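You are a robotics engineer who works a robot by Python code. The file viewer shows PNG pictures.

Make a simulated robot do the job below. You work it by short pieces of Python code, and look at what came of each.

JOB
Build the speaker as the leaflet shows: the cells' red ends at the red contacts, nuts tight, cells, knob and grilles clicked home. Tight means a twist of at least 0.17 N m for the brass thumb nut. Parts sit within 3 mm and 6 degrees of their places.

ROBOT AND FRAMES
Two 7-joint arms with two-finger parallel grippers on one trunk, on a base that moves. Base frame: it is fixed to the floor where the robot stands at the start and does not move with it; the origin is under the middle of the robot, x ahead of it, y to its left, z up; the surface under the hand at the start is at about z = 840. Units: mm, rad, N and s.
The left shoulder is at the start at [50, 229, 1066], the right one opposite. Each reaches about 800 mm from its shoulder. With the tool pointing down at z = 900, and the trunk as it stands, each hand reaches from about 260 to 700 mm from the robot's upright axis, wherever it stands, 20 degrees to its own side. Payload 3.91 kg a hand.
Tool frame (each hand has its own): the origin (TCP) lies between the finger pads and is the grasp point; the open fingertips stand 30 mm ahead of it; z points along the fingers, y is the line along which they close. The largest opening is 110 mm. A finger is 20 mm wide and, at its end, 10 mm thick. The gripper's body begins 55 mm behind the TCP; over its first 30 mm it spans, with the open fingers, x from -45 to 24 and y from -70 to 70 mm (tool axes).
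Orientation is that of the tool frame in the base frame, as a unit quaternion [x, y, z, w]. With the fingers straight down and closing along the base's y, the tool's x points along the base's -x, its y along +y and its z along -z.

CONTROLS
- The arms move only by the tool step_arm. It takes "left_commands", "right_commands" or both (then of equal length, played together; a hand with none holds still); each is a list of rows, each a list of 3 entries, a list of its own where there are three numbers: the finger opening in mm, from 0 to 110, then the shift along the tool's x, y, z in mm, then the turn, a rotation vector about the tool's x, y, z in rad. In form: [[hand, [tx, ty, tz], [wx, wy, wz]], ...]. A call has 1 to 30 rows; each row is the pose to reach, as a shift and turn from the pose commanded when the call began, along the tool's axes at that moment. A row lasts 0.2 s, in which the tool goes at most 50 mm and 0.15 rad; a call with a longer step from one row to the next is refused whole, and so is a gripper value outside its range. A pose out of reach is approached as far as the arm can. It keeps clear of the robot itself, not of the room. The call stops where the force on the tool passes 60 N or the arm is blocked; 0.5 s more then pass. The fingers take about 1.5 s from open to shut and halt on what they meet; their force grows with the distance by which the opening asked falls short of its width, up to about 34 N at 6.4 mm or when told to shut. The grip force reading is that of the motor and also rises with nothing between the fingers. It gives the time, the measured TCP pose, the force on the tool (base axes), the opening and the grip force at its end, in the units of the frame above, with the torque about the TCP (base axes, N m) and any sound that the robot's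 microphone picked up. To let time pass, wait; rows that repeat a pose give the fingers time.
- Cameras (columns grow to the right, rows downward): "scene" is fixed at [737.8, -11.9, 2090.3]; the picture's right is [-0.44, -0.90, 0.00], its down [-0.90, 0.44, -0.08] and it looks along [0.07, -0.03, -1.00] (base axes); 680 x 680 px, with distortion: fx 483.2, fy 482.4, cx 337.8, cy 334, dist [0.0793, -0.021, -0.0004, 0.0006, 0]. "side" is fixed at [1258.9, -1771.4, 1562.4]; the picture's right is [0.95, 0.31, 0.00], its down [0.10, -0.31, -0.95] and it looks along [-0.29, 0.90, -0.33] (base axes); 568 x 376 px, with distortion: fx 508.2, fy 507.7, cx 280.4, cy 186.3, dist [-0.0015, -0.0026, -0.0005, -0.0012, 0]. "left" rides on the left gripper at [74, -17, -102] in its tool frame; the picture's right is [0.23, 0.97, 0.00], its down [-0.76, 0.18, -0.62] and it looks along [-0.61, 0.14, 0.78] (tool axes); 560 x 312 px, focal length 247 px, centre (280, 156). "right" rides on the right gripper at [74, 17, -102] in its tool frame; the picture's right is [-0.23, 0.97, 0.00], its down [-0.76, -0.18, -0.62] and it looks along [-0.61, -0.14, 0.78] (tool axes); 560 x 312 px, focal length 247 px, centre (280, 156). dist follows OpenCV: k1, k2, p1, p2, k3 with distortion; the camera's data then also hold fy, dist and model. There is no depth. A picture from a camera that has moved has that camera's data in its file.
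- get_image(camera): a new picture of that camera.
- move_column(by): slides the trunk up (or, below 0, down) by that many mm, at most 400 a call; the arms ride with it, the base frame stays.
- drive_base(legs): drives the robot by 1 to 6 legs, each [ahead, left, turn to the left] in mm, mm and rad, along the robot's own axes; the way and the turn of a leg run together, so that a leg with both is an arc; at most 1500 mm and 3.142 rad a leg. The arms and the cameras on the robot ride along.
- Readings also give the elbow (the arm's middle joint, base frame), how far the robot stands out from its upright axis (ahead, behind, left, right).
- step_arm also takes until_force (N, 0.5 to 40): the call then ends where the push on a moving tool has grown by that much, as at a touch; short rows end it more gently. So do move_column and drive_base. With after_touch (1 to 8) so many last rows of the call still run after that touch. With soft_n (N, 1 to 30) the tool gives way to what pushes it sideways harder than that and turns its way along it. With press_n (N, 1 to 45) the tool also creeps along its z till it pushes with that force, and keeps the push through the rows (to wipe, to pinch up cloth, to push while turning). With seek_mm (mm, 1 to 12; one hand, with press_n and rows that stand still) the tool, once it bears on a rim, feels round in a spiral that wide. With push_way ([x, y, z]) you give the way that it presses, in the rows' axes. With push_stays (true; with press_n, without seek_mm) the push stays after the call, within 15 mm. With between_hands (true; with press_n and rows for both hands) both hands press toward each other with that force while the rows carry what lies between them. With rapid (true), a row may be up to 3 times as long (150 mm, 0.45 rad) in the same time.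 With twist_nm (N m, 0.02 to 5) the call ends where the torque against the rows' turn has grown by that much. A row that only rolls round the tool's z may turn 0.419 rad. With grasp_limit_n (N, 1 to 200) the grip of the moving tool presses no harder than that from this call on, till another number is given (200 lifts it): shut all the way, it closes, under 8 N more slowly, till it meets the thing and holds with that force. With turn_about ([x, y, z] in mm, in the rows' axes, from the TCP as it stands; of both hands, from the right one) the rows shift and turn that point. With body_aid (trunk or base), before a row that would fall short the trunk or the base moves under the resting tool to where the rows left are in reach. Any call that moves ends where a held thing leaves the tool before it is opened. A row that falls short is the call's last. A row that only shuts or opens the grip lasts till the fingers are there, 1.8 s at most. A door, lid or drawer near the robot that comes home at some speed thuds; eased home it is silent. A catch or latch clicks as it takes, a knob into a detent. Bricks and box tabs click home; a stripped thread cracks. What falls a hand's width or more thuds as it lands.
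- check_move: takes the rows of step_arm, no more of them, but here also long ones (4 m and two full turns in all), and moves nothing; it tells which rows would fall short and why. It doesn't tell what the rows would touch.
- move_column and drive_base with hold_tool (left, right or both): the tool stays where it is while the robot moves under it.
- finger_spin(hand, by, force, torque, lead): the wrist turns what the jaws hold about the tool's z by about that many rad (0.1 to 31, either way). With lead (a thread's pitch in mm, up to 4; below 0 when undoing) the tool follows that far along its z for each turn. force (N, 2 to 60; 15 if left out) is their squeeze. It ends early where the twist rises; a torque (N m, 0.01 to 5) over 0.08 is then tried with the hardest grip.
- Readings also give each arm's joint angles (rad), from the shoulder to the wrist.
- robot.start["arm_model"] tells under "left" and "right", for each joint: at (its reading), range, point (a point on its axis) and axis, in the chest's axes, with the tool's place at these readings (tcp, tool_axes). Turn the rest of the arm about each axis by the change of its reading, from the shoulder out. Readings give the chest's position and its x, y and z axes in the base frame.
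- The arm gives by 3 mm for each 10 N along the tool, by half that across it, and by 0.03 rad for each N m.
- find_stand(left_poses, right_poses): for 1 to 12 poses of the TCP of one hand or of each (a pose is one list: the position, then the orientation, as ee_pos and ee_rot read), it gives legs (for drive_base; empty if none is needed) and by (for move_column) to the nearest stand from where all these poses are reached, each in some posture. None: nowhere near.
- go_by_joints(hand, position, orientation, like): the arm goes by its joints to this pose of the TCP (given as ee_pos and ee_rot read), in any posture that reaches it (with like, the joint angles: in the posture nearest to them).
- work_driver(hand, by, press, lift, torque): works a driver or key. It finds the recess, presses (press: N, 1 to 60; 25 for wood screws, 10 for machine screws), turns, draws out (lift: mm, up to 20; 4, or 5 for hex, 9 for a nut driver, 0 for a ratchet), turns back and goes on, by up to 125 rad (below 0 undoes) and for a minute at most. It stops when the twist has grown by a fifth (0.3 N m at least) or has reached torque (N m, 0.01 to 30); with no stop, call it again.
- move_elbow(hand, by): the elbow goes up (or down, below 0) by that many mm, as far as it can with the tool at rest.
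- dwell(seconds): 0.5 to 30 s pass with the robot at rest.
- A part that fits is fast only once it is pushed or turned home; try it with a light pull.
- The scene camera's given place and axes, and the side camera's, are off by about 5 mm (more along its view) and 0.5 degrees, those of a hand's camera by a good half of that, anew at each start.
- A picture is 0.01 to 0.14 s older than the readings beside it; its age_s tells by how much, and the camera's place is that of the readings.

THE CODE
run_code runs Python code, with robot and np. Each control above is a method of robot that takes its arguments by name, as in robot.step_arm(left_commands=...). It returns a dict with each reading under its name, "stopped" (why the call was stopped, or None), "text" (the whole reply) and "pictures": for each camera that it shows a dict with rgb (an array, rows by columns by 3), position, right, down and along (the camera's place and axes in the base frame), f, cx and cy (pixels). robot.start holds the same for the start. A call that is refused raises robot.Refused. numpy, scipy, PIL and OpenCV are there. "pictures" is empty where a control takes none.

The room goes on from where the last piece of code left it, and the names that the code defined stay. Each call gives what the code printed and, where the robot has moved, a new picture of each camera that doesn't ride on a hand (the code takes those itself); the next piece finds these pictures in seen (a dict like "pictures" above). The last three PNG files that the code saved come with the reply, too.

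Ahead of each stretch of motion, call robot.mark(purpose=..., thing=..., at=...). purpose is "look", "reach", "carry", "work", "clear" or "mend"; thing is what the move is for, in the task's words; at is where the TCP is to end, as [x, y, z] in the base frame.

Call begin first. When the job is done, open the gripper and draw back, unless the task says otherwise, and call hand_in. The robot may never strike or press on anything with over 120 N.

Request:
begin()

```text
The code runs in /workdir/runs/start0.
time_s: 0.0
left_ee_pos: [381.5, 168.9, 1104.1]
left_ee_rot: [0.0, 1.0, -0.001, -0.001]
left_force: [0.5, -0.1, -0.8]
left_ft_torque: [-0.04, -0.02, 0.04]
left_opening: 110.2
left_grip_force: 0.1
left_joint angles: [1.93, 0.712, -1.258, 1.817, 2.009, -2.011, 1.25]
left_elbow: [277.1, 417.0, 1155.1]
right_ee_pos: [380.1, -171.4, 1150.3]
right_ee_rot: [0.001, 1.0, 0.0, 0.001]
right_force: [0.2, 0.7, -0.1]
right_ft_torque: [-0.03, 0.01, -0.02]
right_opening: 109.8
right_grip_force: 0.0
right_joint angles: [2.133, 0.691, -1.395, 1.702, -1.023, 2.011, -1.965]
right_elbow: [262.3, -410.7, 1204.3]
trunk travel left (down, up): [-286.0, 217.0]
robot x, y, heading: [1.2, -3.2, -0.003]
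stands out: [426.0, 295.0, 485.0, 477.0]
chest position: [0.4, 0.4, 1066.1]
chest axes: [[1.0, 0.0, 0.0], [0.0, 1.0, 0.0], [0.0, 0.0, 1.0]]
at 0 s; pictures: scene, side
```

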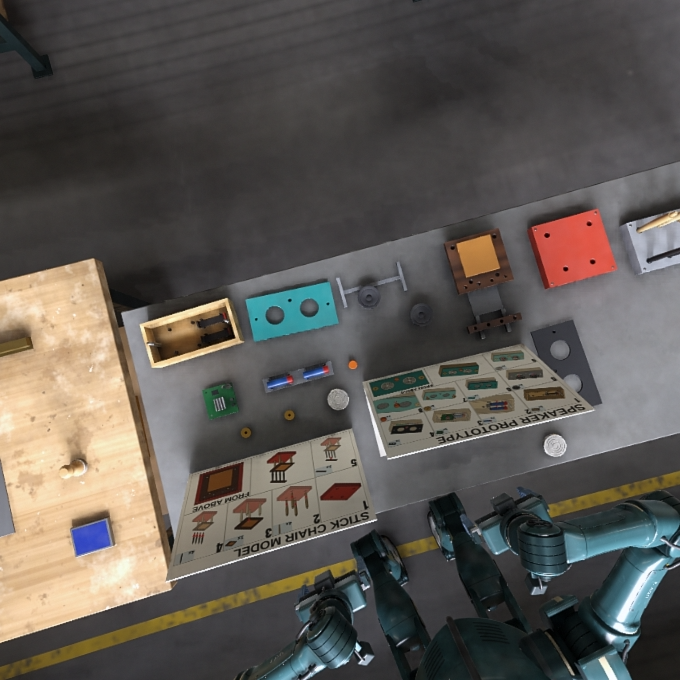

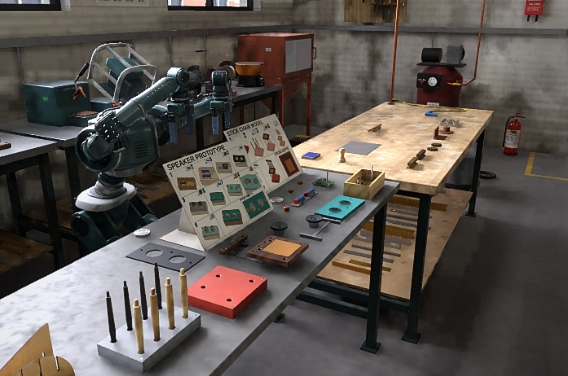

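```python
import cv2, json
from PIL import Image
print(robot.start.keys())
print(robot.start['text'] if 'text' in robot.start else '')
print(robot.start['arm_model'])
P=robot.start['pictures']
for k,v in P.items():
    print(k,{a:(b if a!='rgb' else b.shape) for a,b in v.items()})
def save(img,name,s=1,box=None,interp=cv2.INTER_CUBIC):
    if box is not None:
        x0,y0,x1,y1=box; img=img[y0:y1,x0:x1]
    if s!=1: img=cv2.resize(img,None,fx=s,fy=s,interpolation=interp)
    Image.fromarray(img).save(name)
sc=P['scene']['rgb']
save(sc[::-1,::-1],'leaf.png',5,(70,210,330,350))
save(sc,'parts.png',4,(120,240,460,460))
save(P['side']['rgb'],'side.png',5,(150,100,400,290))
```

```text
dict_keys(['stopped', 'text', 'time_s', 'left_ee_pos', 'left_ee_rot', 'left_force', 'left_ft_torque', 'left_opening', 'left_grip_force', 'left_joint angles', 'left_elbow', 'right_ee_pos', 'right_ee_rot', 'right_force', 'right_ft_torque', 'right_opening', 'right_grip_force', 'right_joint angles', 'right_elbow', 'trunk travel left (down, up)', 'robot x, y, heading', 'stands out', 'chest position', 'chest axes', 'pictures', 'arm_model'])
time_s: 0.0
left_ee_pos: [381.5, 168.9, 1104.1]
left_ee_rot: [0.0, 1.0, -0.001, -0.001]
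left_force: [0.5, -0.1, -0.8]
left_ft_torque: [-0.04, -0.02, 0.04]
left_opening: 110.2
left_grip_force: 0.1
left_joint angles: [1.93, 0.712, -1.258, 1.817, 2.009, -2.011, 1.25]
left_elbow: [277.1, 417.0, 1155.1]
right_ee_pos: [380.1, -171.4, 1150.3]
right_ee_rot: [0.001, 1.0, 0.0, 0.001]
right_force: [0.2, 0.7, -0.1]
right_ft_torque: [-0.03, 0.01, -0.02]
right_opening: 109.8
right_grip_force: 0.0
right_joint angles: [2.133, 0.691, -1.395, 1.702, -1.023, 2.011, -1.965]
right_elbow: [262.3, -410.7, 1204.3]
trunk travel left (down, up): [-286.0, 217.0]
robot x, y, heading: [1.2, -3.2, -0.003]
stands out: [426.0, 295.0, 485.0, 477.0]
chest position: [0.4, 0.4, 1066.1]
chest axes: [[1.0, 0.0, 0.0], [0.0, 1.0, 0.0], [0.0, 0.0, 1.0]]
{'left': {'at': [1.93068, 0.71157, -1.25856, 1.81759, 2.00835, -2.0101, 1.24948], 'range': [[-1.15192, 2.96706], [-0.40143, 2.56563], [-2.56563, 2.56563], [0.03491, 2.51327], [-2.86234, 2.86234], [-2.00713, 2.00713], [-3.00197, 3.00197]], 'point': [[50.0, 164.6, 0.0], [50.0, 229.0, 0.0], [115.9, 289.7, 24.8], [279.2, 417.0, 92.8], [322.7, 343.7, 141.4], [381.0, 168.6, 228.2], [381.0, 168.6, 173.2]], 'axis': [[0.0, -1.0, 0.0], [-0.3522, 0.0, 0.9359], [-0.7088, -0.653, -0.2667], [0.5229, -0.2327, -0.82], [-0.2859, 0.8584, -0.4259], [-0.9489, -0.3155, 0.0011], [0.0008, 0.0011, 1.0]], 'slides': [False, False, False, False, False, False, False], 'tcp': [380.9, 168.4, 38.2], 'tool_axes': [[-1.0, 0.0003, 0.0008], [0.0003, 1.0, -0.0011], [-0.0008, -0.0011, -1.0]]}, 'right': {'at': [2.13349, 0.69098, -1.39382, 1.7017, -1.02329, 2.00992, -1.96611], 'range': [[-1.15192, 2.96706], [-0.40143, 2.56563], [-2.56563, 2.56563], [0.03491, 2.51327], [-2.86234, 2.86234], [-2.00713, 2.00713], [-3.00197, 3.00197]], 'point': [[50.0, -164.6, 0.0], [50.0, -229.0, 0.0], [110.6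, -288.3, 38.2], [260.8, -411.4, 137.1], [308.2, -341.9, 187.4], [379.2, -171.5, 274.3], [379.2, -171.4, 219.3]], 'axis': [[0.0, -1.0, 0.0], [0.5335, 0.0, -0.8458], [0.6518, -0.6373, 0.4111], [-0.6201, -0.1356, 0.7727], [0.3479, 0.8352, 0.4258], [-0.9232, 0.3844, 0.0003], [0.0, 0.0007, -1.0]], 'slides': [False, False, False, False, False, False, False], 'tcp': [379.2, -171.3, 84.3], 'tool_axes': [[-1.0, -0.0007, 0.0], [-0.0007, 1.0, 0.0007], [0.0, 0.0007, -1.0]]}}
scene {'position': array([ 737.8,  -11.9, 2090.3]), 'right': array([-0.4371, -0.8994,  0.    ]), 'down': array([-0.8966,  0.4358, -0.0781]), 'along': array([ 0.0702, -0.0341, -0.9969]), 'f': 483.2, 'cx': 337.8, 'cy': 334.0, 'fy': 482.4, 'dist': array([ 0.0793, -0.021 , -0.0004,  0.0006,  0.    ]), 'model': 'radial', 'age_s': 0.109, 'rgb': (680, 680, 3)}
right {'position': array([ 304.7, -156. , 1252.4]), 'right': array([0.225 , 0.9743, 0.0014]), 'down': array([ 0.762 , -0.1769,  0.6229]), 'along': array([ 0.6072, -0.1391, -0.7822]), 'f': 246.7, 'cx': 280.0, 'cy': 156.0, 'age_s': 0.108, 'rgb': (312, 560, 3)}
left {'position': array([ 307.2,  151.7, 1205.8]), 'right': array([-2.274e-01,  9.738e-01, -6.000e-04]), 'down': array([0.7623, 0.1784, 0.6221]), 'along': array([ 0.6059,  0.141 , -0.783 ]), 'f': 246.7, 'cx': 280.0, 'cy': 156.0, 'age_s': 0.125, 'rgb': (312, 560, 3)}
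side {'position': array([ 1258.9, -1771.4,  1562.4]), 'right': array([0.9517, 0.3072, 0.    ]), 'down': array([ 0.1   , -0.3098, -0.9455]), 'along': array([-0.2904,  0.8998, -0.3255]), 'f': 508.2, 'cx': 280.4, 'cy': 186.3, 'fy': 507.7, 'dist': array([-0.0015, -0.0026, -0.0005, -0.0012,  0.    ]), 'model': 'radial', 'age_s': 0.102, 'rgb': (376, 568, 3)}
at 0 s; pictures: leaf.png, parts.png, side.png
```

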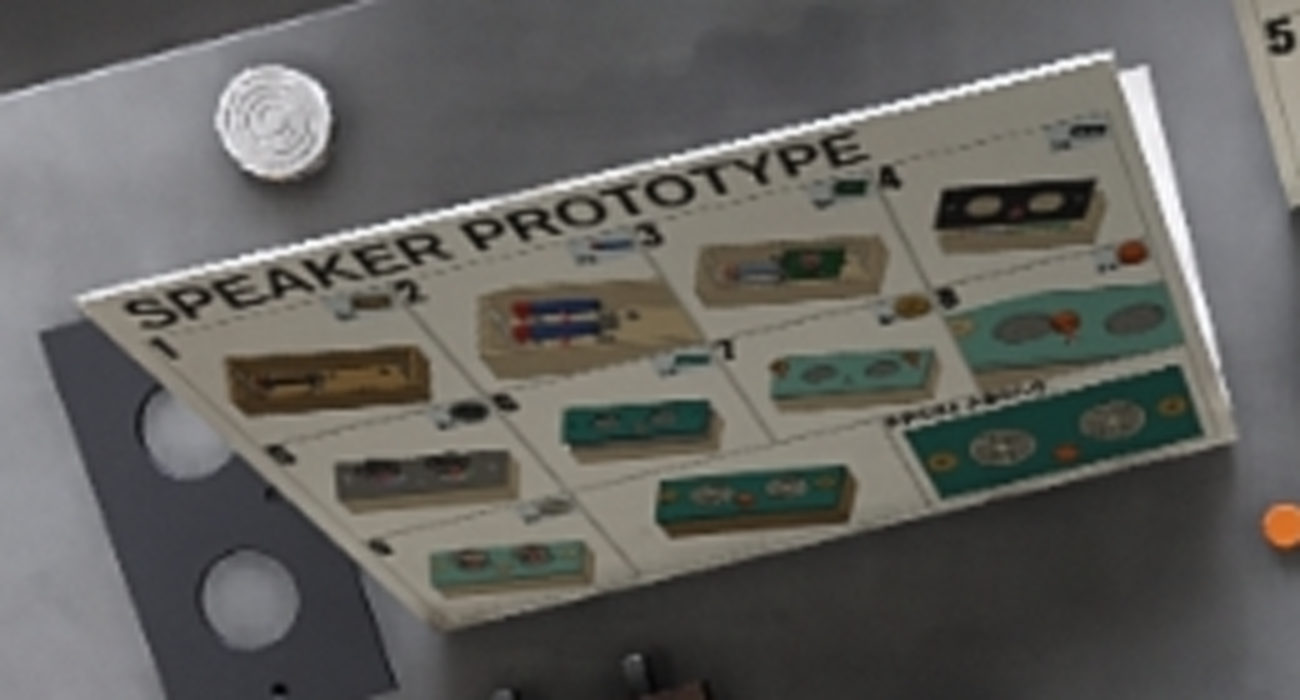

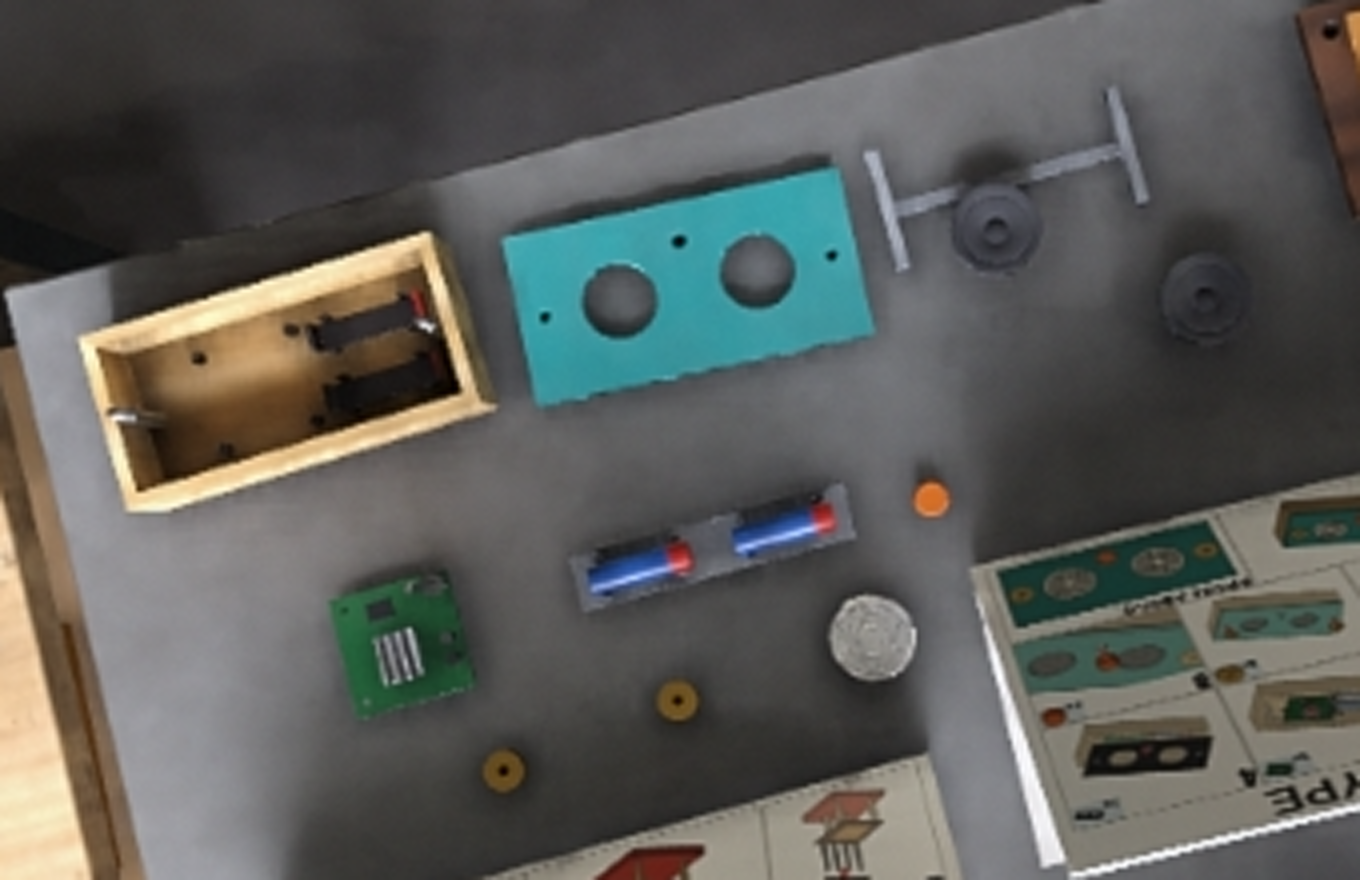

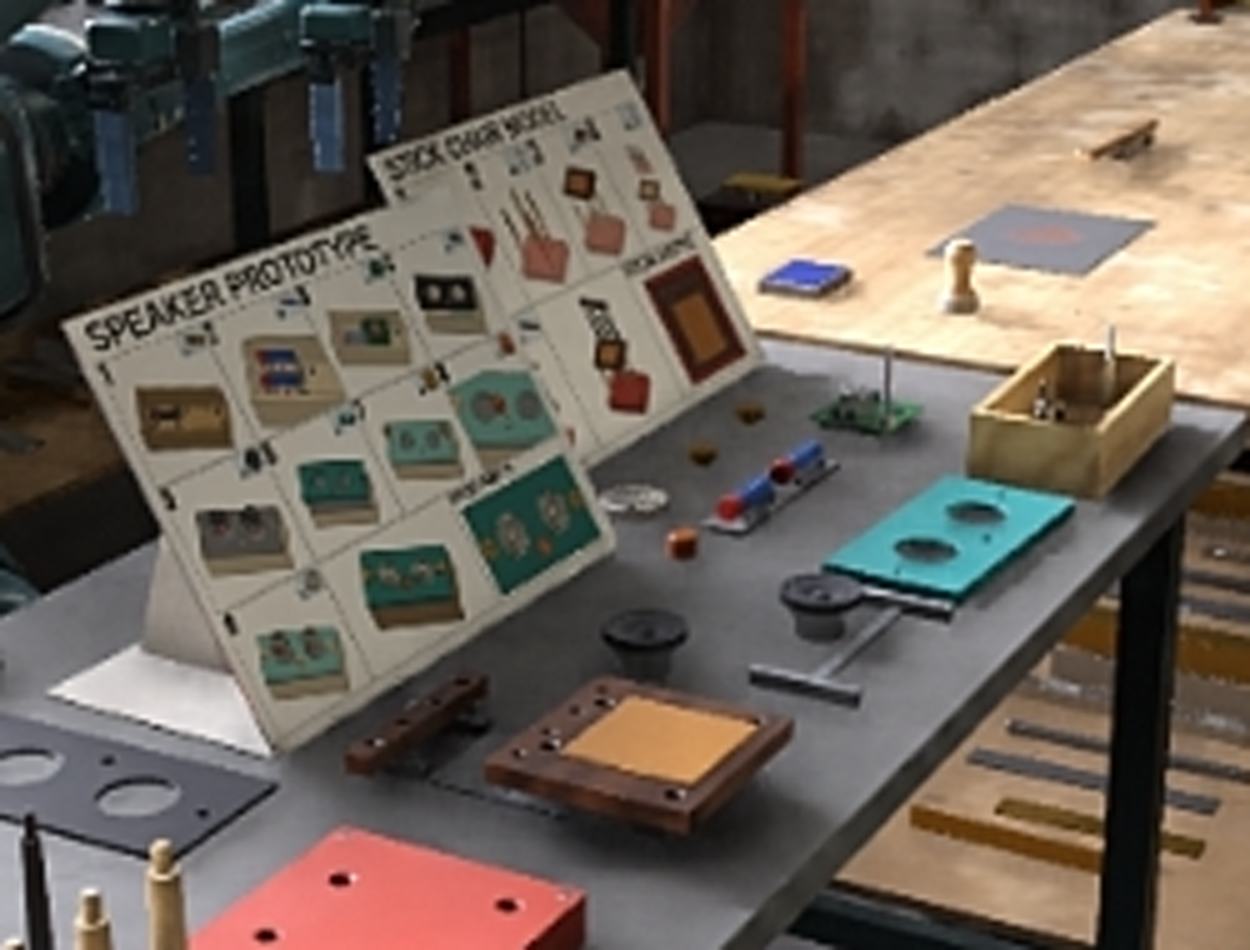

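```python
from scipy.spatial.transform import Rotation as Rot
def camR(c): 
    M=np.array([c['right'],c['down'],c['along']],float)
    U,_,Vt=np.linalg.svd(M); return U@Vt
def K(c): return np.array([[c['f'],0,c['cx']],[0,c.get('fy',c['f']),c['cy']],[0,0,1.]])
def D(c): return np.array(c.get('dist',np.zeros(5)),float)
def proj(c,pts):
    pts=np.atleast_2d(np.array(pts,float))
    q=(pts-np.array(c['position']))@camR(c).T
    x=q[:,0]/q[:,2]; y=q[:,1]/q[:,2]
    k1,k2,p1,p2,k3=D(c); r2=x*x+y*y
    g=1+k1*r2+k2*r2*r2+k3*r2**3
    xd=x*g+2*p1*x*y+p2*(r2+2*x*x); yd=y*g+p1*(r2+2*y*y)+2*p2*x*y
    k=K(c)
    o=np.stack([k[0,0]*xd+k[0,2],k[1,1]*yd+k[1,2]],1)
    o[q[:,2]<=1]=-1e4
    return o
def ray(c,uv):
    p=cv2.undistortPoints(np.array([[uv]],float),K(c),D(c))[0,0]
    d=camR(c).T@np.array([p[0],p[1],1.]); return d/np.linalg.norm(d)
def onz(c,uv,z):
    d=ray(c,uv); o=np.array(c['position'],float); return o+d*(z-o[2])/d[2]
def tri(obs):
    A=np.zeros((3,3)); b=np.zeros(3)
    for c,uv in obs:
        d=ray(c,uv); M=np.eye(3)-np.outer(d,d); A+=M; b+=M@np.array(c['position'])
    p=np.linalg.solve(A,b)
    return p,[np.round(proj(c,p)[0]-np.array(uv),1) for c,uv in obs]
def ortho(c,z,x0,x1,y0,y1,s=1.0,grid=100,img=None):
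    # picture: right = +x, up = +y
    xs=np.arange(x0,x1,1/s); ys=np.arange(y1,y0,-1/s)
    X,Y=np.meshgrid(xs,ys)
    uv=proj(c,np.stack([X.ravel(),Y.ravel(),np.full(X.size,z)],1)).astype(np.float32)
    im=cv2.remap(c['rgb'] if img is None else img,uv[:,0].reshape(X.shape),uv[:,1].reshape(X.shape),cv2.INTER_CUBIC)
    if grid:
        ov=im.copy()
        for x in np.arange(np.ceil(x0/grid)*grid,x1,grid):
            u=int(round((x-x0)*s)); cv2.line(ov,(u,0),(u,im.shape[0]),(255,255,0),1)
        for y in np.arange(np.ceil(y0/grid)*grid,y1,grid):
            v=int(round((y1-y)*s)); cv2.line(ov,(0,v),(im.shape[1],v),(255,255,0),1)
        im=cv2.addWeighted(ov,0.3,im,0.7,0)
        for x in np.arange(np.ceil(x0/grid)*grid,x1,grid):
            u=int(round((x-x0)*s)); cv2.putText(im,'%d'%x,(u+2,12),0,0.4,(255,255,0),1)
        for y in np.arange(np.ceil(y0/grid)*grid,y1,grid):
            v=int(round((y1-y)*s)); cv2.putText(im,'%d'%y,(2,v-2),0,0.4,(255,255,0),1)
    return im
np.set_printoptions(precision=3,suppress=True,linewidth=150)
S0=P['scene']; D0=P['side']
save(ortho(S0,840,0,1600,-1000,1000,0.6),'map.png')
save(np.vstack([P['left']['rgb'],P['right']['rgb']]),'hands.png',2)
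save(D0['rgb'],'side.png',2.5)
```

```text
at 0 s; pictures: map.png, hands.png, side.png
```

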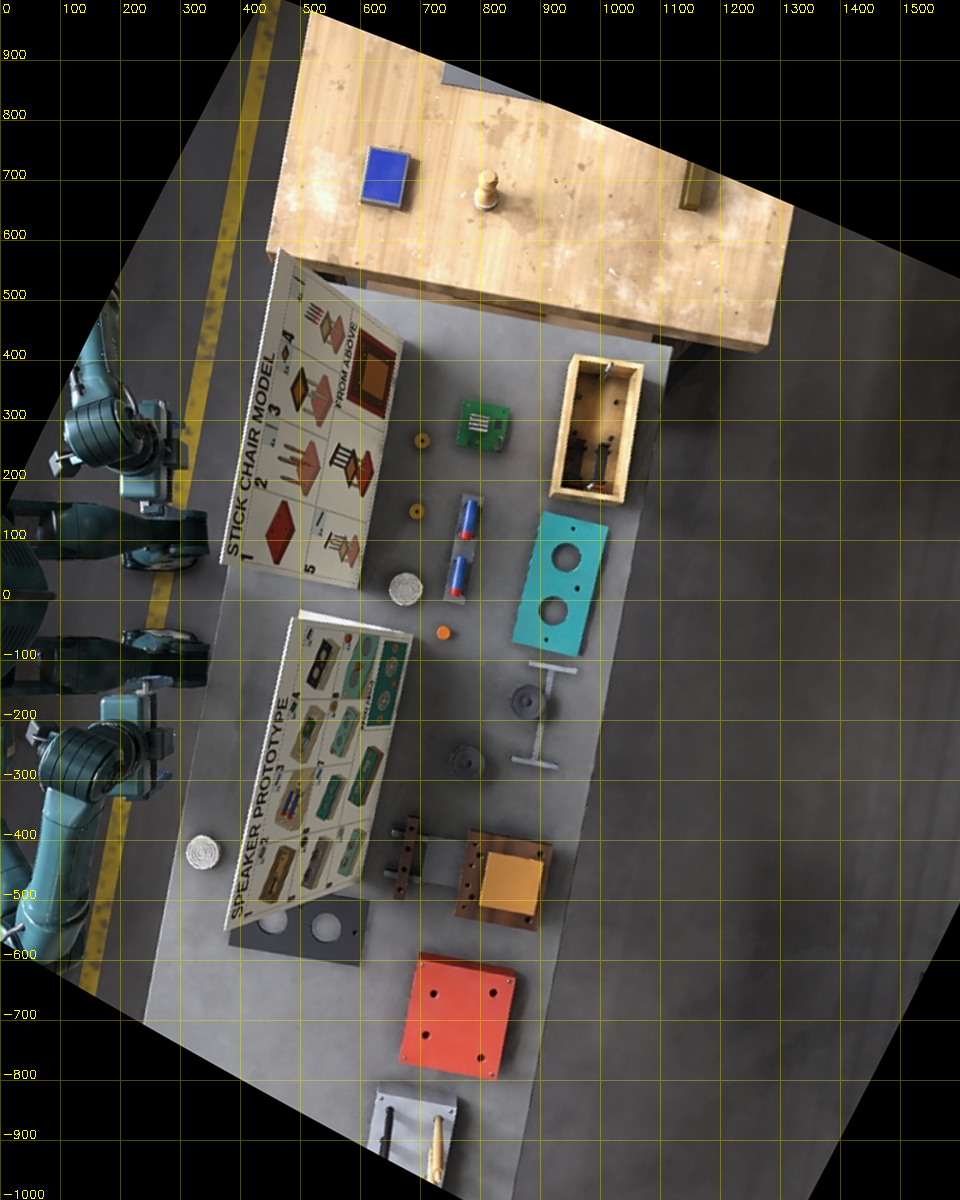

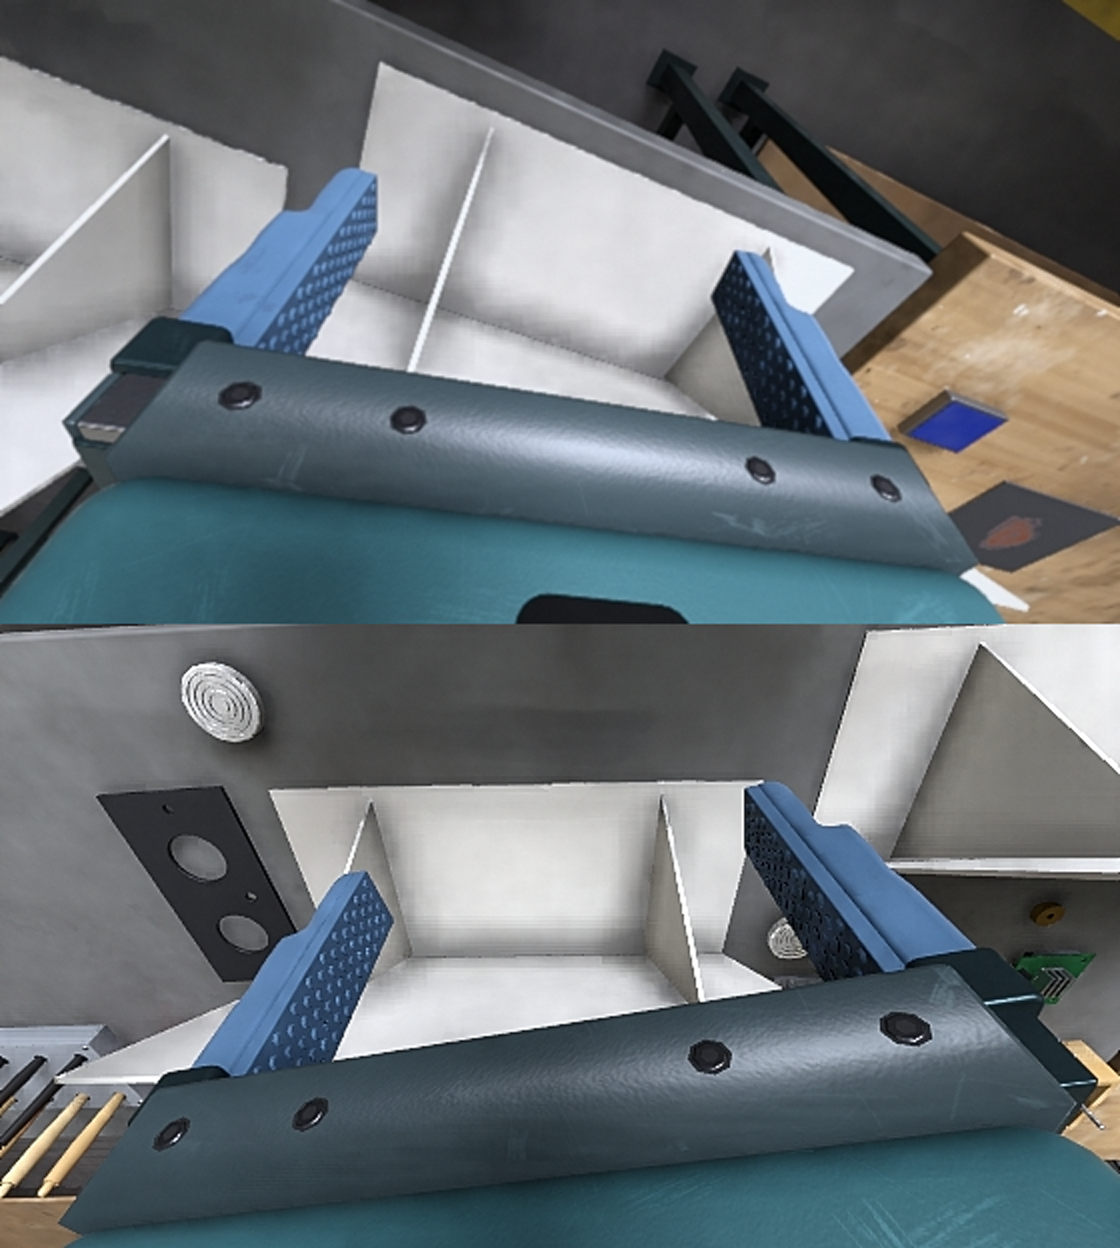

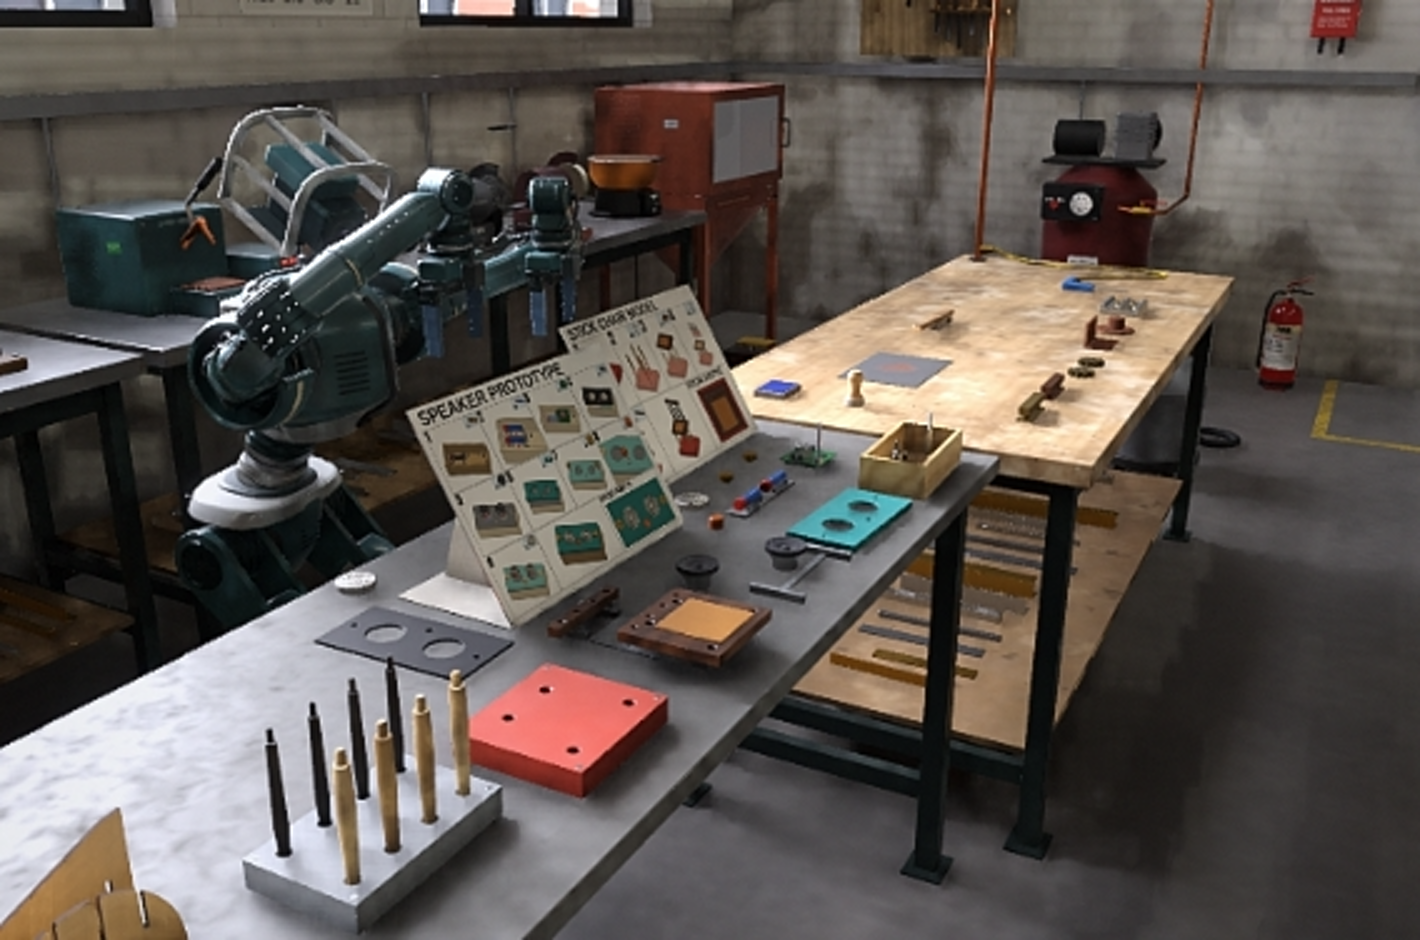

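```python
def Rdown(yaw):
    # tool down; yaw=0: tool x along -x (as for a robot heading 0)
    return Rot.from_euler('z',yaw)*Rot.from_quat([0,1,0,0])
def pose(p,R): return list(map(float,p))+list(map(float,R.as_quat()))
for hand in ['left','right']:
  for pts in ([[990,280,880]],[[990,280,880],[800,290,870],[700,150,870]],[[335,-420,870]],[[500,-550,870]]):
    try:
        r=robot.find_stand(**{hand+'_poses':[pose(p,Rdown(np.pi)) for p in pts]})
        print(hand,pts,r['text'])
    except Exception as e: print(e)
s=2.5
for n,uv,z in [('wood far L',(962,256),870),('wood far R',(1233,277),870),('wood near R',(1092,465),870),('grey corner',(998,456),840),('grey near edge',(0,748),840),('grey far edge',(520,938),840),
   ('back bench corner',(143,357),850),('back bench',(705,212),850),('leg',(926,872),0),('leg2',(1028,848),0),('leg3',(1176,537),0),('exting',(1277,388),0),('yellow',(1318,437),0)]:
    print(n,onz(D0,(uv[0]/s,uv[1]/s),z))
# leaflet corners
print(tri([(S0,(594,410)),(D0,(162.3,163.5))]))
print(tri([(S0,(167,580)),(D0,(275,114))]))
print(tri([(S0,(376,520)),(D0,(223,131))]))
print(tri([(S0,(363,381.5)),(D0,(273,209))]))
print(tri([(S0,(122,312)),(D0,(399,182))]))
print(tri([(S0,(352.3,364.3)),(D0,(286,206.5))]))
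```

```text
left [[990, 280, 880]] legs: [[1125.0, -225.0, 0.0]]
by: -100.0
left [[990, 280, 880], [800, 290, 870], [700, 150, 870]] legs: [[1125.0, -225.0, 0.0]]
by: -100.0
left [[335, -420, 870]] legs: [[75.0, -225.0, 0.0]]
by: 0.0
left [[500, -550, 870]] legs: [[150.0, -375.0, 0.0], [0.0, 0.0, -0.262]]
by: 0.0
right [[990, 280, 880]] legs: [[225.0, 225.0, 0.0], [0.0, 0.0, 1.047]]
by: -100.0
right [[990, 280, 880], [800, 290, 870], [700, 150, 870]] legs: [[225.0, 225.0, 0.0], [0.0, 0.0, 1.047]]
by: -100.0
right [[335, -420, 870]] legs: []
by: 0.0
right [[500, -550, 870]] legs: [[75.0, -75.0, 0.0]]
by: 0.0
wood far L [ 803.569 2377.896  870.   ]
wood far R [1610.684 2254.759  870.   ]
wood near R [1264.788  347.555  870.   ]
grey corner [1103.371  439.39   840.   ]
grey near edge [ 190.319 -879.592  840.   ]
grey far edge [ 844.516 -981.56   840.   ]
back bench corner [-827.029  533.396  850.   ]
back bench [-344.821 3251.563  850.   ]
leg [1036.345  354.076    0.   ]
leg2 [1220.897  494.258    0.   ]
leg3 [1554.233 2343.232    0.   ]
exting [2051.5   4407.233   -0.   ]
yellow [2134.669 3654.184    0.   ]
(array([ 446.555, -435.247, 1111.781]), [array([2.8, 1.8]), array([1.7, 0.6])])
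(array([ 520.103,  452.681, 1111.031]), [array([1.7, 2.1]), array([1.1, 0.1])])
(array([ 439.922,   44.86 , 1111.589]), [array([2.5, 2.6]), array([1.6, 0.4])])
(array([682.488, -60.563, 848.943]), [array([1.4, 1.5]), array([1.4, 0.1])])
(array([1109.504,  413.088,  852.616]), [array([1.6, 1.8]), array([ 1.3, -0.4])])
(array([733.257, -54.91 , 863.337]), [array([1.6, 1.7]), array([1.5, 0. ])])
at 0 s; pictures: scene, side
```

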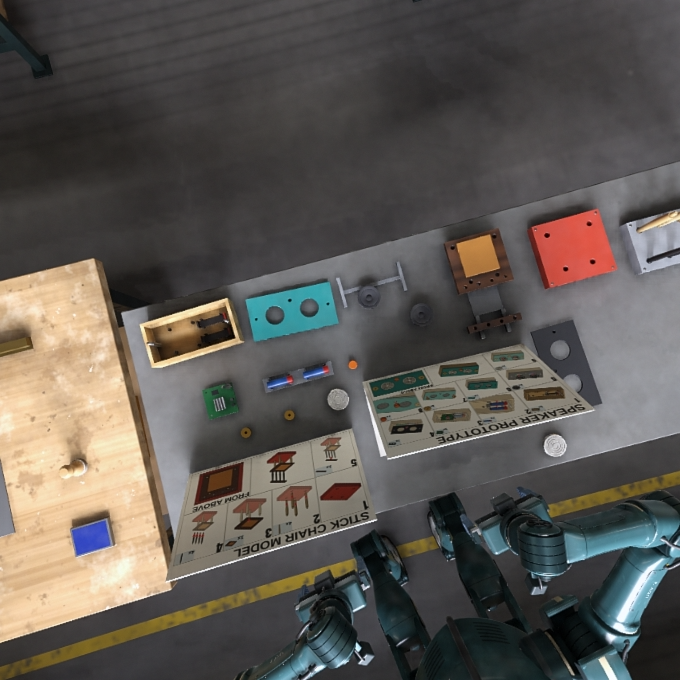

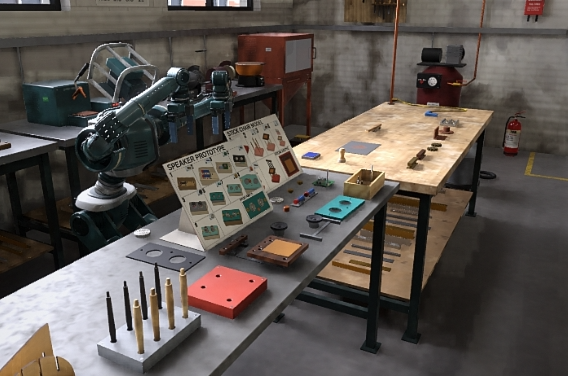

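```python
import time
def avgimg(cam,n=6):
    ims=[];c=None
    for i in range(n):
        r=robot.get_image(camera=cam); c=dict(r['pictures'][cam]); ims.append(c['rgb'].astype(np.float32))
    c['rgb']=np.clip(np.mean(ims,0)+0.5,0,255).astype(np.uint8); c['sd']=float(np.std(ims,0).mean())
    return c,r
t=time.time()
S1,r=avgimg('scene',6); print(r.keys(), r['text'], S1['sd'], time.time()-t)
D1,r=avgimg('side',6); R1,r=avgimg('right',4); L1,r=avgimg('left',4); print(r['text'])
def zoom(c,box,s,gamma=1.0,tick=10,pts=None,lines=None):
    img=c['rgb'] if isinstance(c,dict) else c
    x0,y0,x1,y1=box
    im=img[y0:y1,x0:x1]
    if gamma!=1: im=(255*(im/255.)**gamma).astype(np.uint8)
    im=cv2.resize(im,None,fx=s,fy=s,interpolation=cv2.INTER_CUBIC)
    f=lambda u,v:(int(round(((u-x0+0.5)*s-0.5)*8)),int(round(((v-y0+0.5)*s-0.5)*8)))
    if tick:
        for x in range(int(np.ceil(x0/tick))*tick,x1,tick):
            u=int((x-x0+0.5)*s); cv2.line(im,(u,0),(u,8),(255,255,0),1); cv2.putText(im,str(x),(u-11,20),0,0.35,(255,255,0),1)
        for y in range(int(np.ceil(y0/tick))*tick,y1,tick):
            v=int((y-y0+0.5)*s); cv2.line(im,(0,v),(8,v),(255,255,0),1); cv2.putText(im,str(y),(10,v+4),0,0.35,(255,255,0),1)
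    if pts is not None:
        for u,v in pts: cv2.circle(im,f(u,v),12,(255,0,255),-1,cv2.LINE_AA,3)
    if lines is not None:
        for L in lines:
            col=(0,255,0)
            if isinstance(L,tuple): L,col=L
            if np.abs(L).max()<5000: cv2.polylines(im,[np.array([f(u,v) for u,v in L],np.int32)],False,col,1,cv2.LINE_AA,3)
    return im
def hcat(*ims):
    h=max(i.shape[0] for i in ims)
    return np.hstack([np.pad(i,((0,h-i.shape[0]),(0,4),(0,0))) for i in ims])
def vcat(*ims):
    w=max(i.shape[1] for i in ims)
    return np.vstack([np.pad(i,((0,4),(0,w-i.shape[1]),(0,0))) for i in ims])
save(hcat(zoom(S1,(520,310,610,470),6),zoom(R1,(40,10,200,190),5)),'a.png')
save(zoom(D1,(115,215,225,285),12),'b.png')
save(vcat(hcat(zoom(R1,(110,110,210,210),6),zoom(R1,(360,65,460,165),6)),hcat(zoom(L1,(110,70,210,170),6),zoom(L1,(340,110,440,210),6))),'c.png')
```

```text
dict_keys(['stopped', 'text', 'taken', 'pictures']) taken 0.6625190377235413 4.75088357925415
taken
at 0 s; pictures: a.png, b.png, c.png
```

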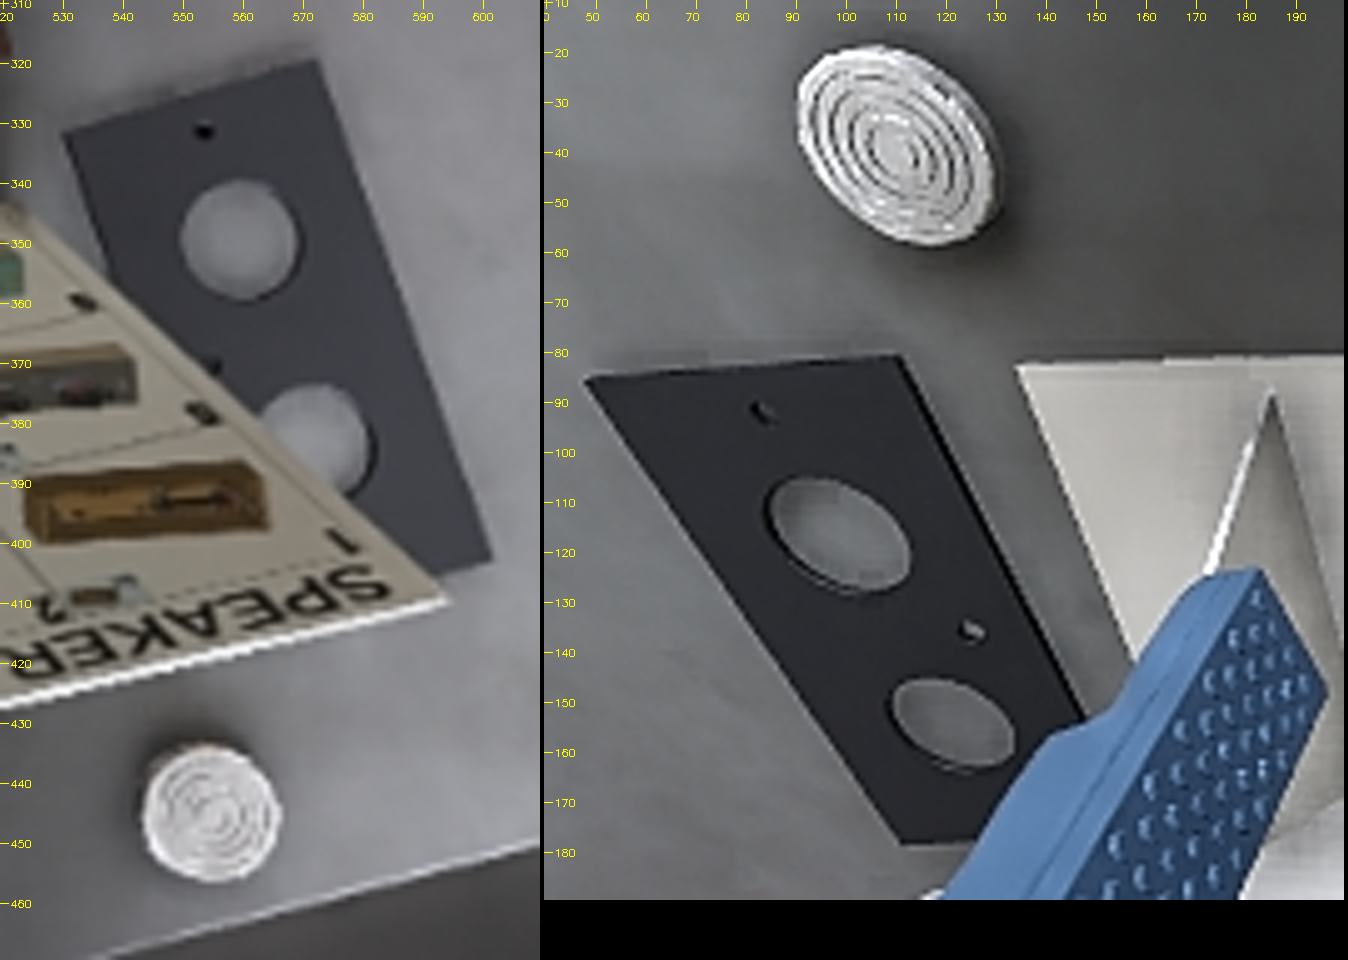

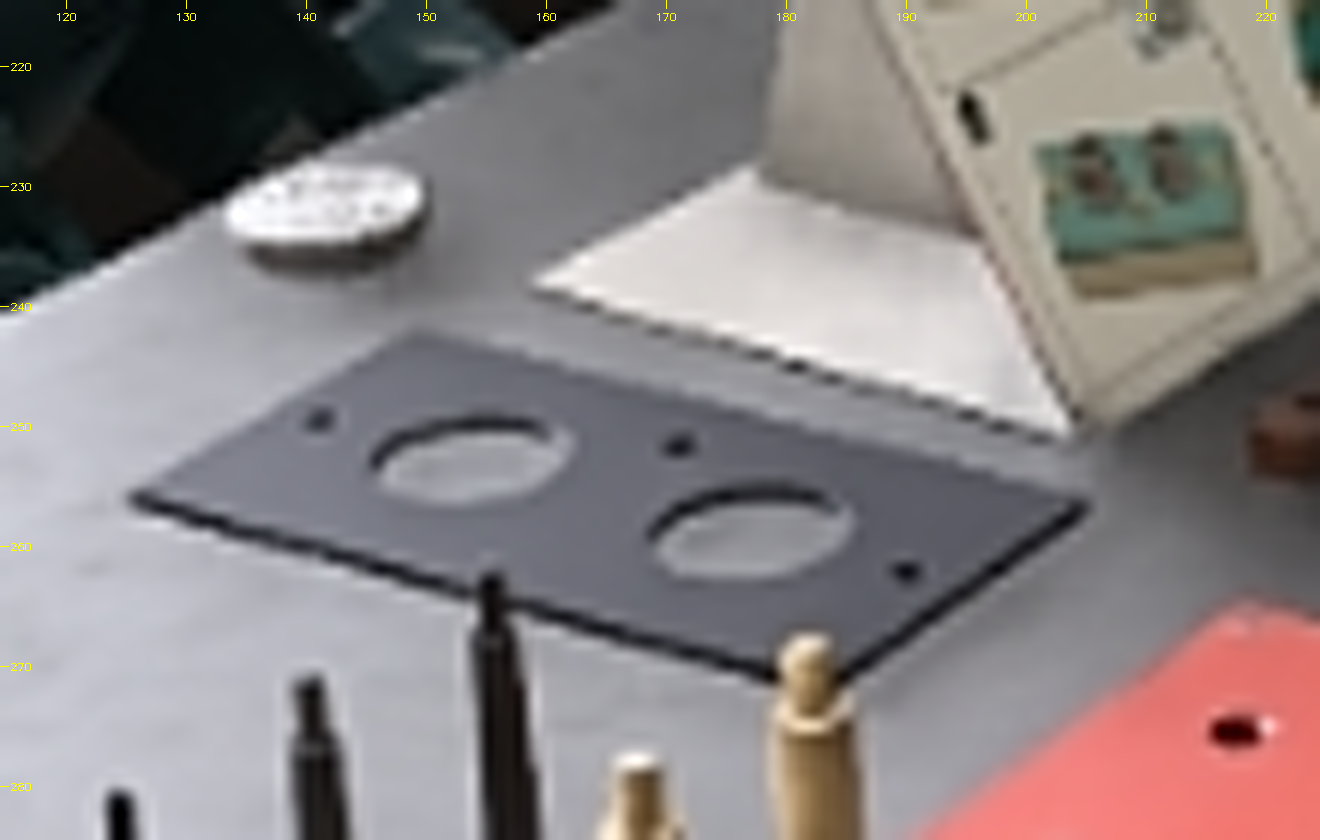

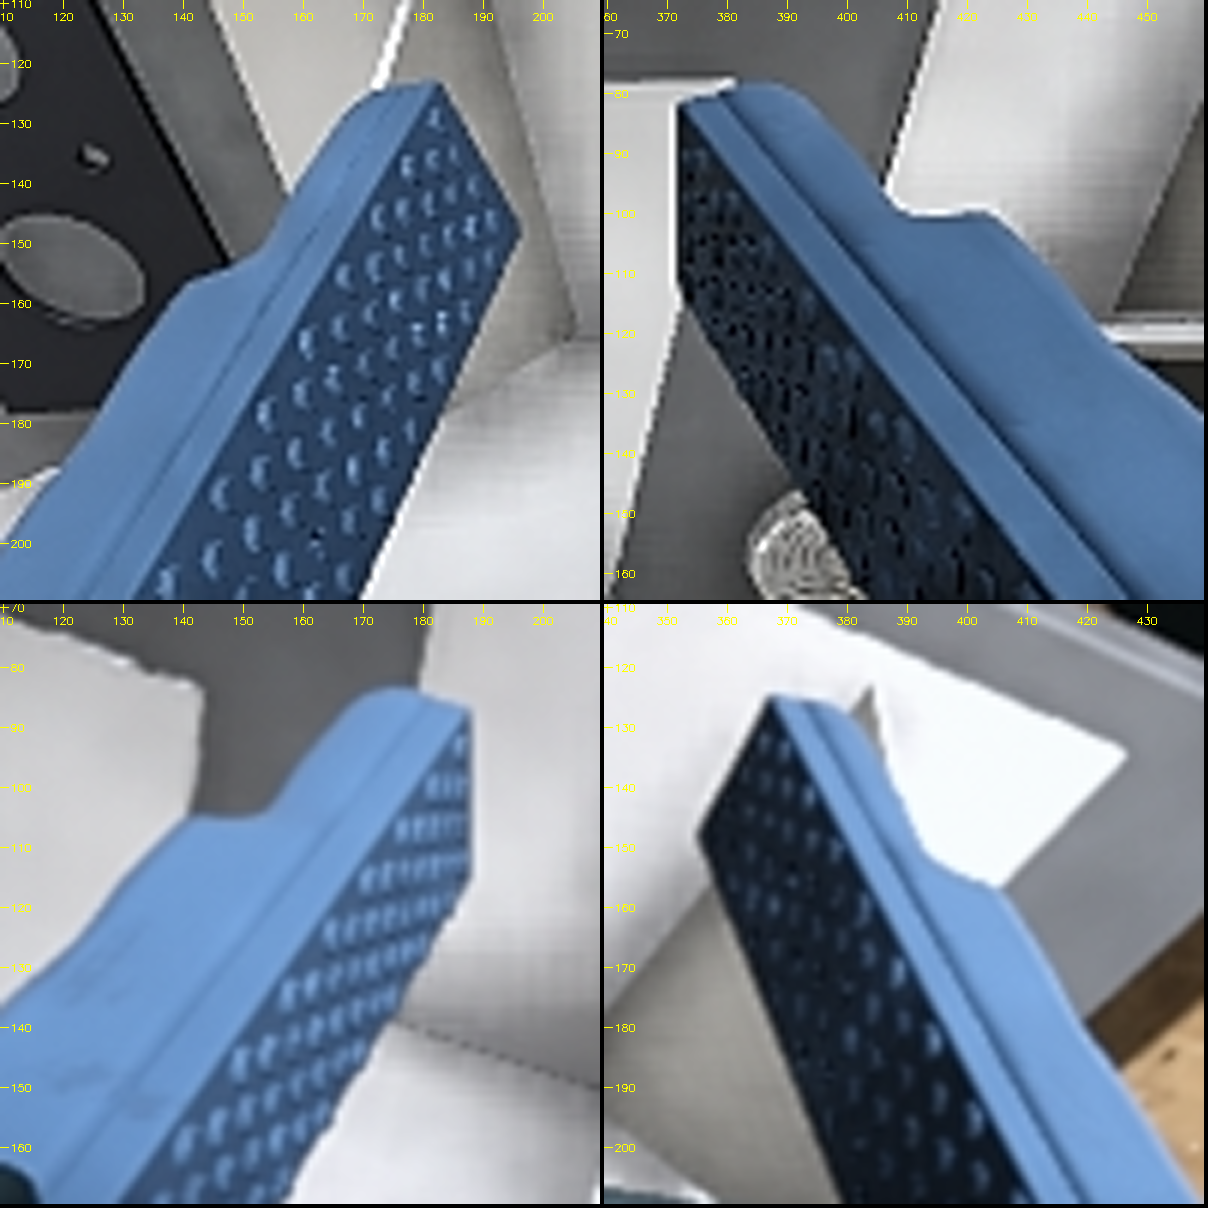

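```python
from scipy.optimize import least_squares
from scipy.ndimage import map_coordinates, gaussian_filter
ST=dict(robot.start)
def ee(h,st=None):
    st=st or ST
    return np.array(st[h+'_ee_pos'],float),Rot.from_quat(st[h+'_ee_rot'])
print(repr(ST['left_ee_rot']),repr(ST['left_ee_pos']),R1['position'],R1['along'],P['right']['along'],R1['sd'],L1['sd'])
NOM={}
for h,c in (('left',L1),('right',R1)):
    p,R=ee(h); M=R.as_matrix()
    NOM[h]=(M.T@(c['position']-p), camR(c)@M)
    print(h,NOM[h])
def toolcam(h,x=None,cal=None):
    t,Rc=(cal or NOM)[h]
    if x is not None:
        t=t+x[:3]; Rc=Rot.from_rotvec(x[3:6]).as_matrix()@Rc
    return dict(position=t,right=Rc[0],down=Rc[1],along=Rc[2],f=246.7,cx=279.5,cy=155.5)
def fingerlines(c,op):
    L=[]
    for sy in (-1,1):
        y=sy*op/2
        L.append(proj(c,[[10,y,-40],[10,y,30],[-10,y,30],[-10,y,-30]]))
    return L
fr=fingerlines(toolcam('right'),110); fl=fingerlines(toolcam('left'),110)
print(fr,fl)
save(vcat(zoom(R1,(80,60,500,240),3,lines=fr,tick=20),zoom(L1,(80,60,500,240),3,lines=fl,tick=20)),'c.png')
```

```text
[0.0, 1.0, -0.001, -0.001] [381.5, 168.9, 1104.1] [ 304.7 -156.  1252.4] [ 0.607 -0.139 -0.782] [ 0.607 -0.139 -0.782] 4.155679225921631 5.013600826263428
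left (array([  74.503,  -17.403, -101.517]), array([[ 0.227,  0.974, -0.001],
       [-0.761,  0.177, -0.624],
       [-0.607,  0.143,  0.781]]))
right (array([  75.226,   15.249, -102.251]), array([[-0.223,  0.975, -0.001],
       [-0.764, -0.175, -0.621],
       [-0.606, -0.138,  0.783]]))
[array([[143.566, 214.524],
       [192.24 , 123.123],
       [205.324, 148.344],
       [175.878, 223.486]]), array([[438.1  , 167.871],
       [374.792,  84.986],
       [374.431, 115.847],
       [417.994, 187.214]])] [array([[124.861, 167.695],
       [186.675,  83.927],
       [186.714, 115.019],
       [144.133, 187.059]]), array([[420.534, 215.005],
       [369.771, 122.869],
       [356.278, 148.118],
       [387.016, 223.75 ]])]
at 0 s; pictures: c.png
```

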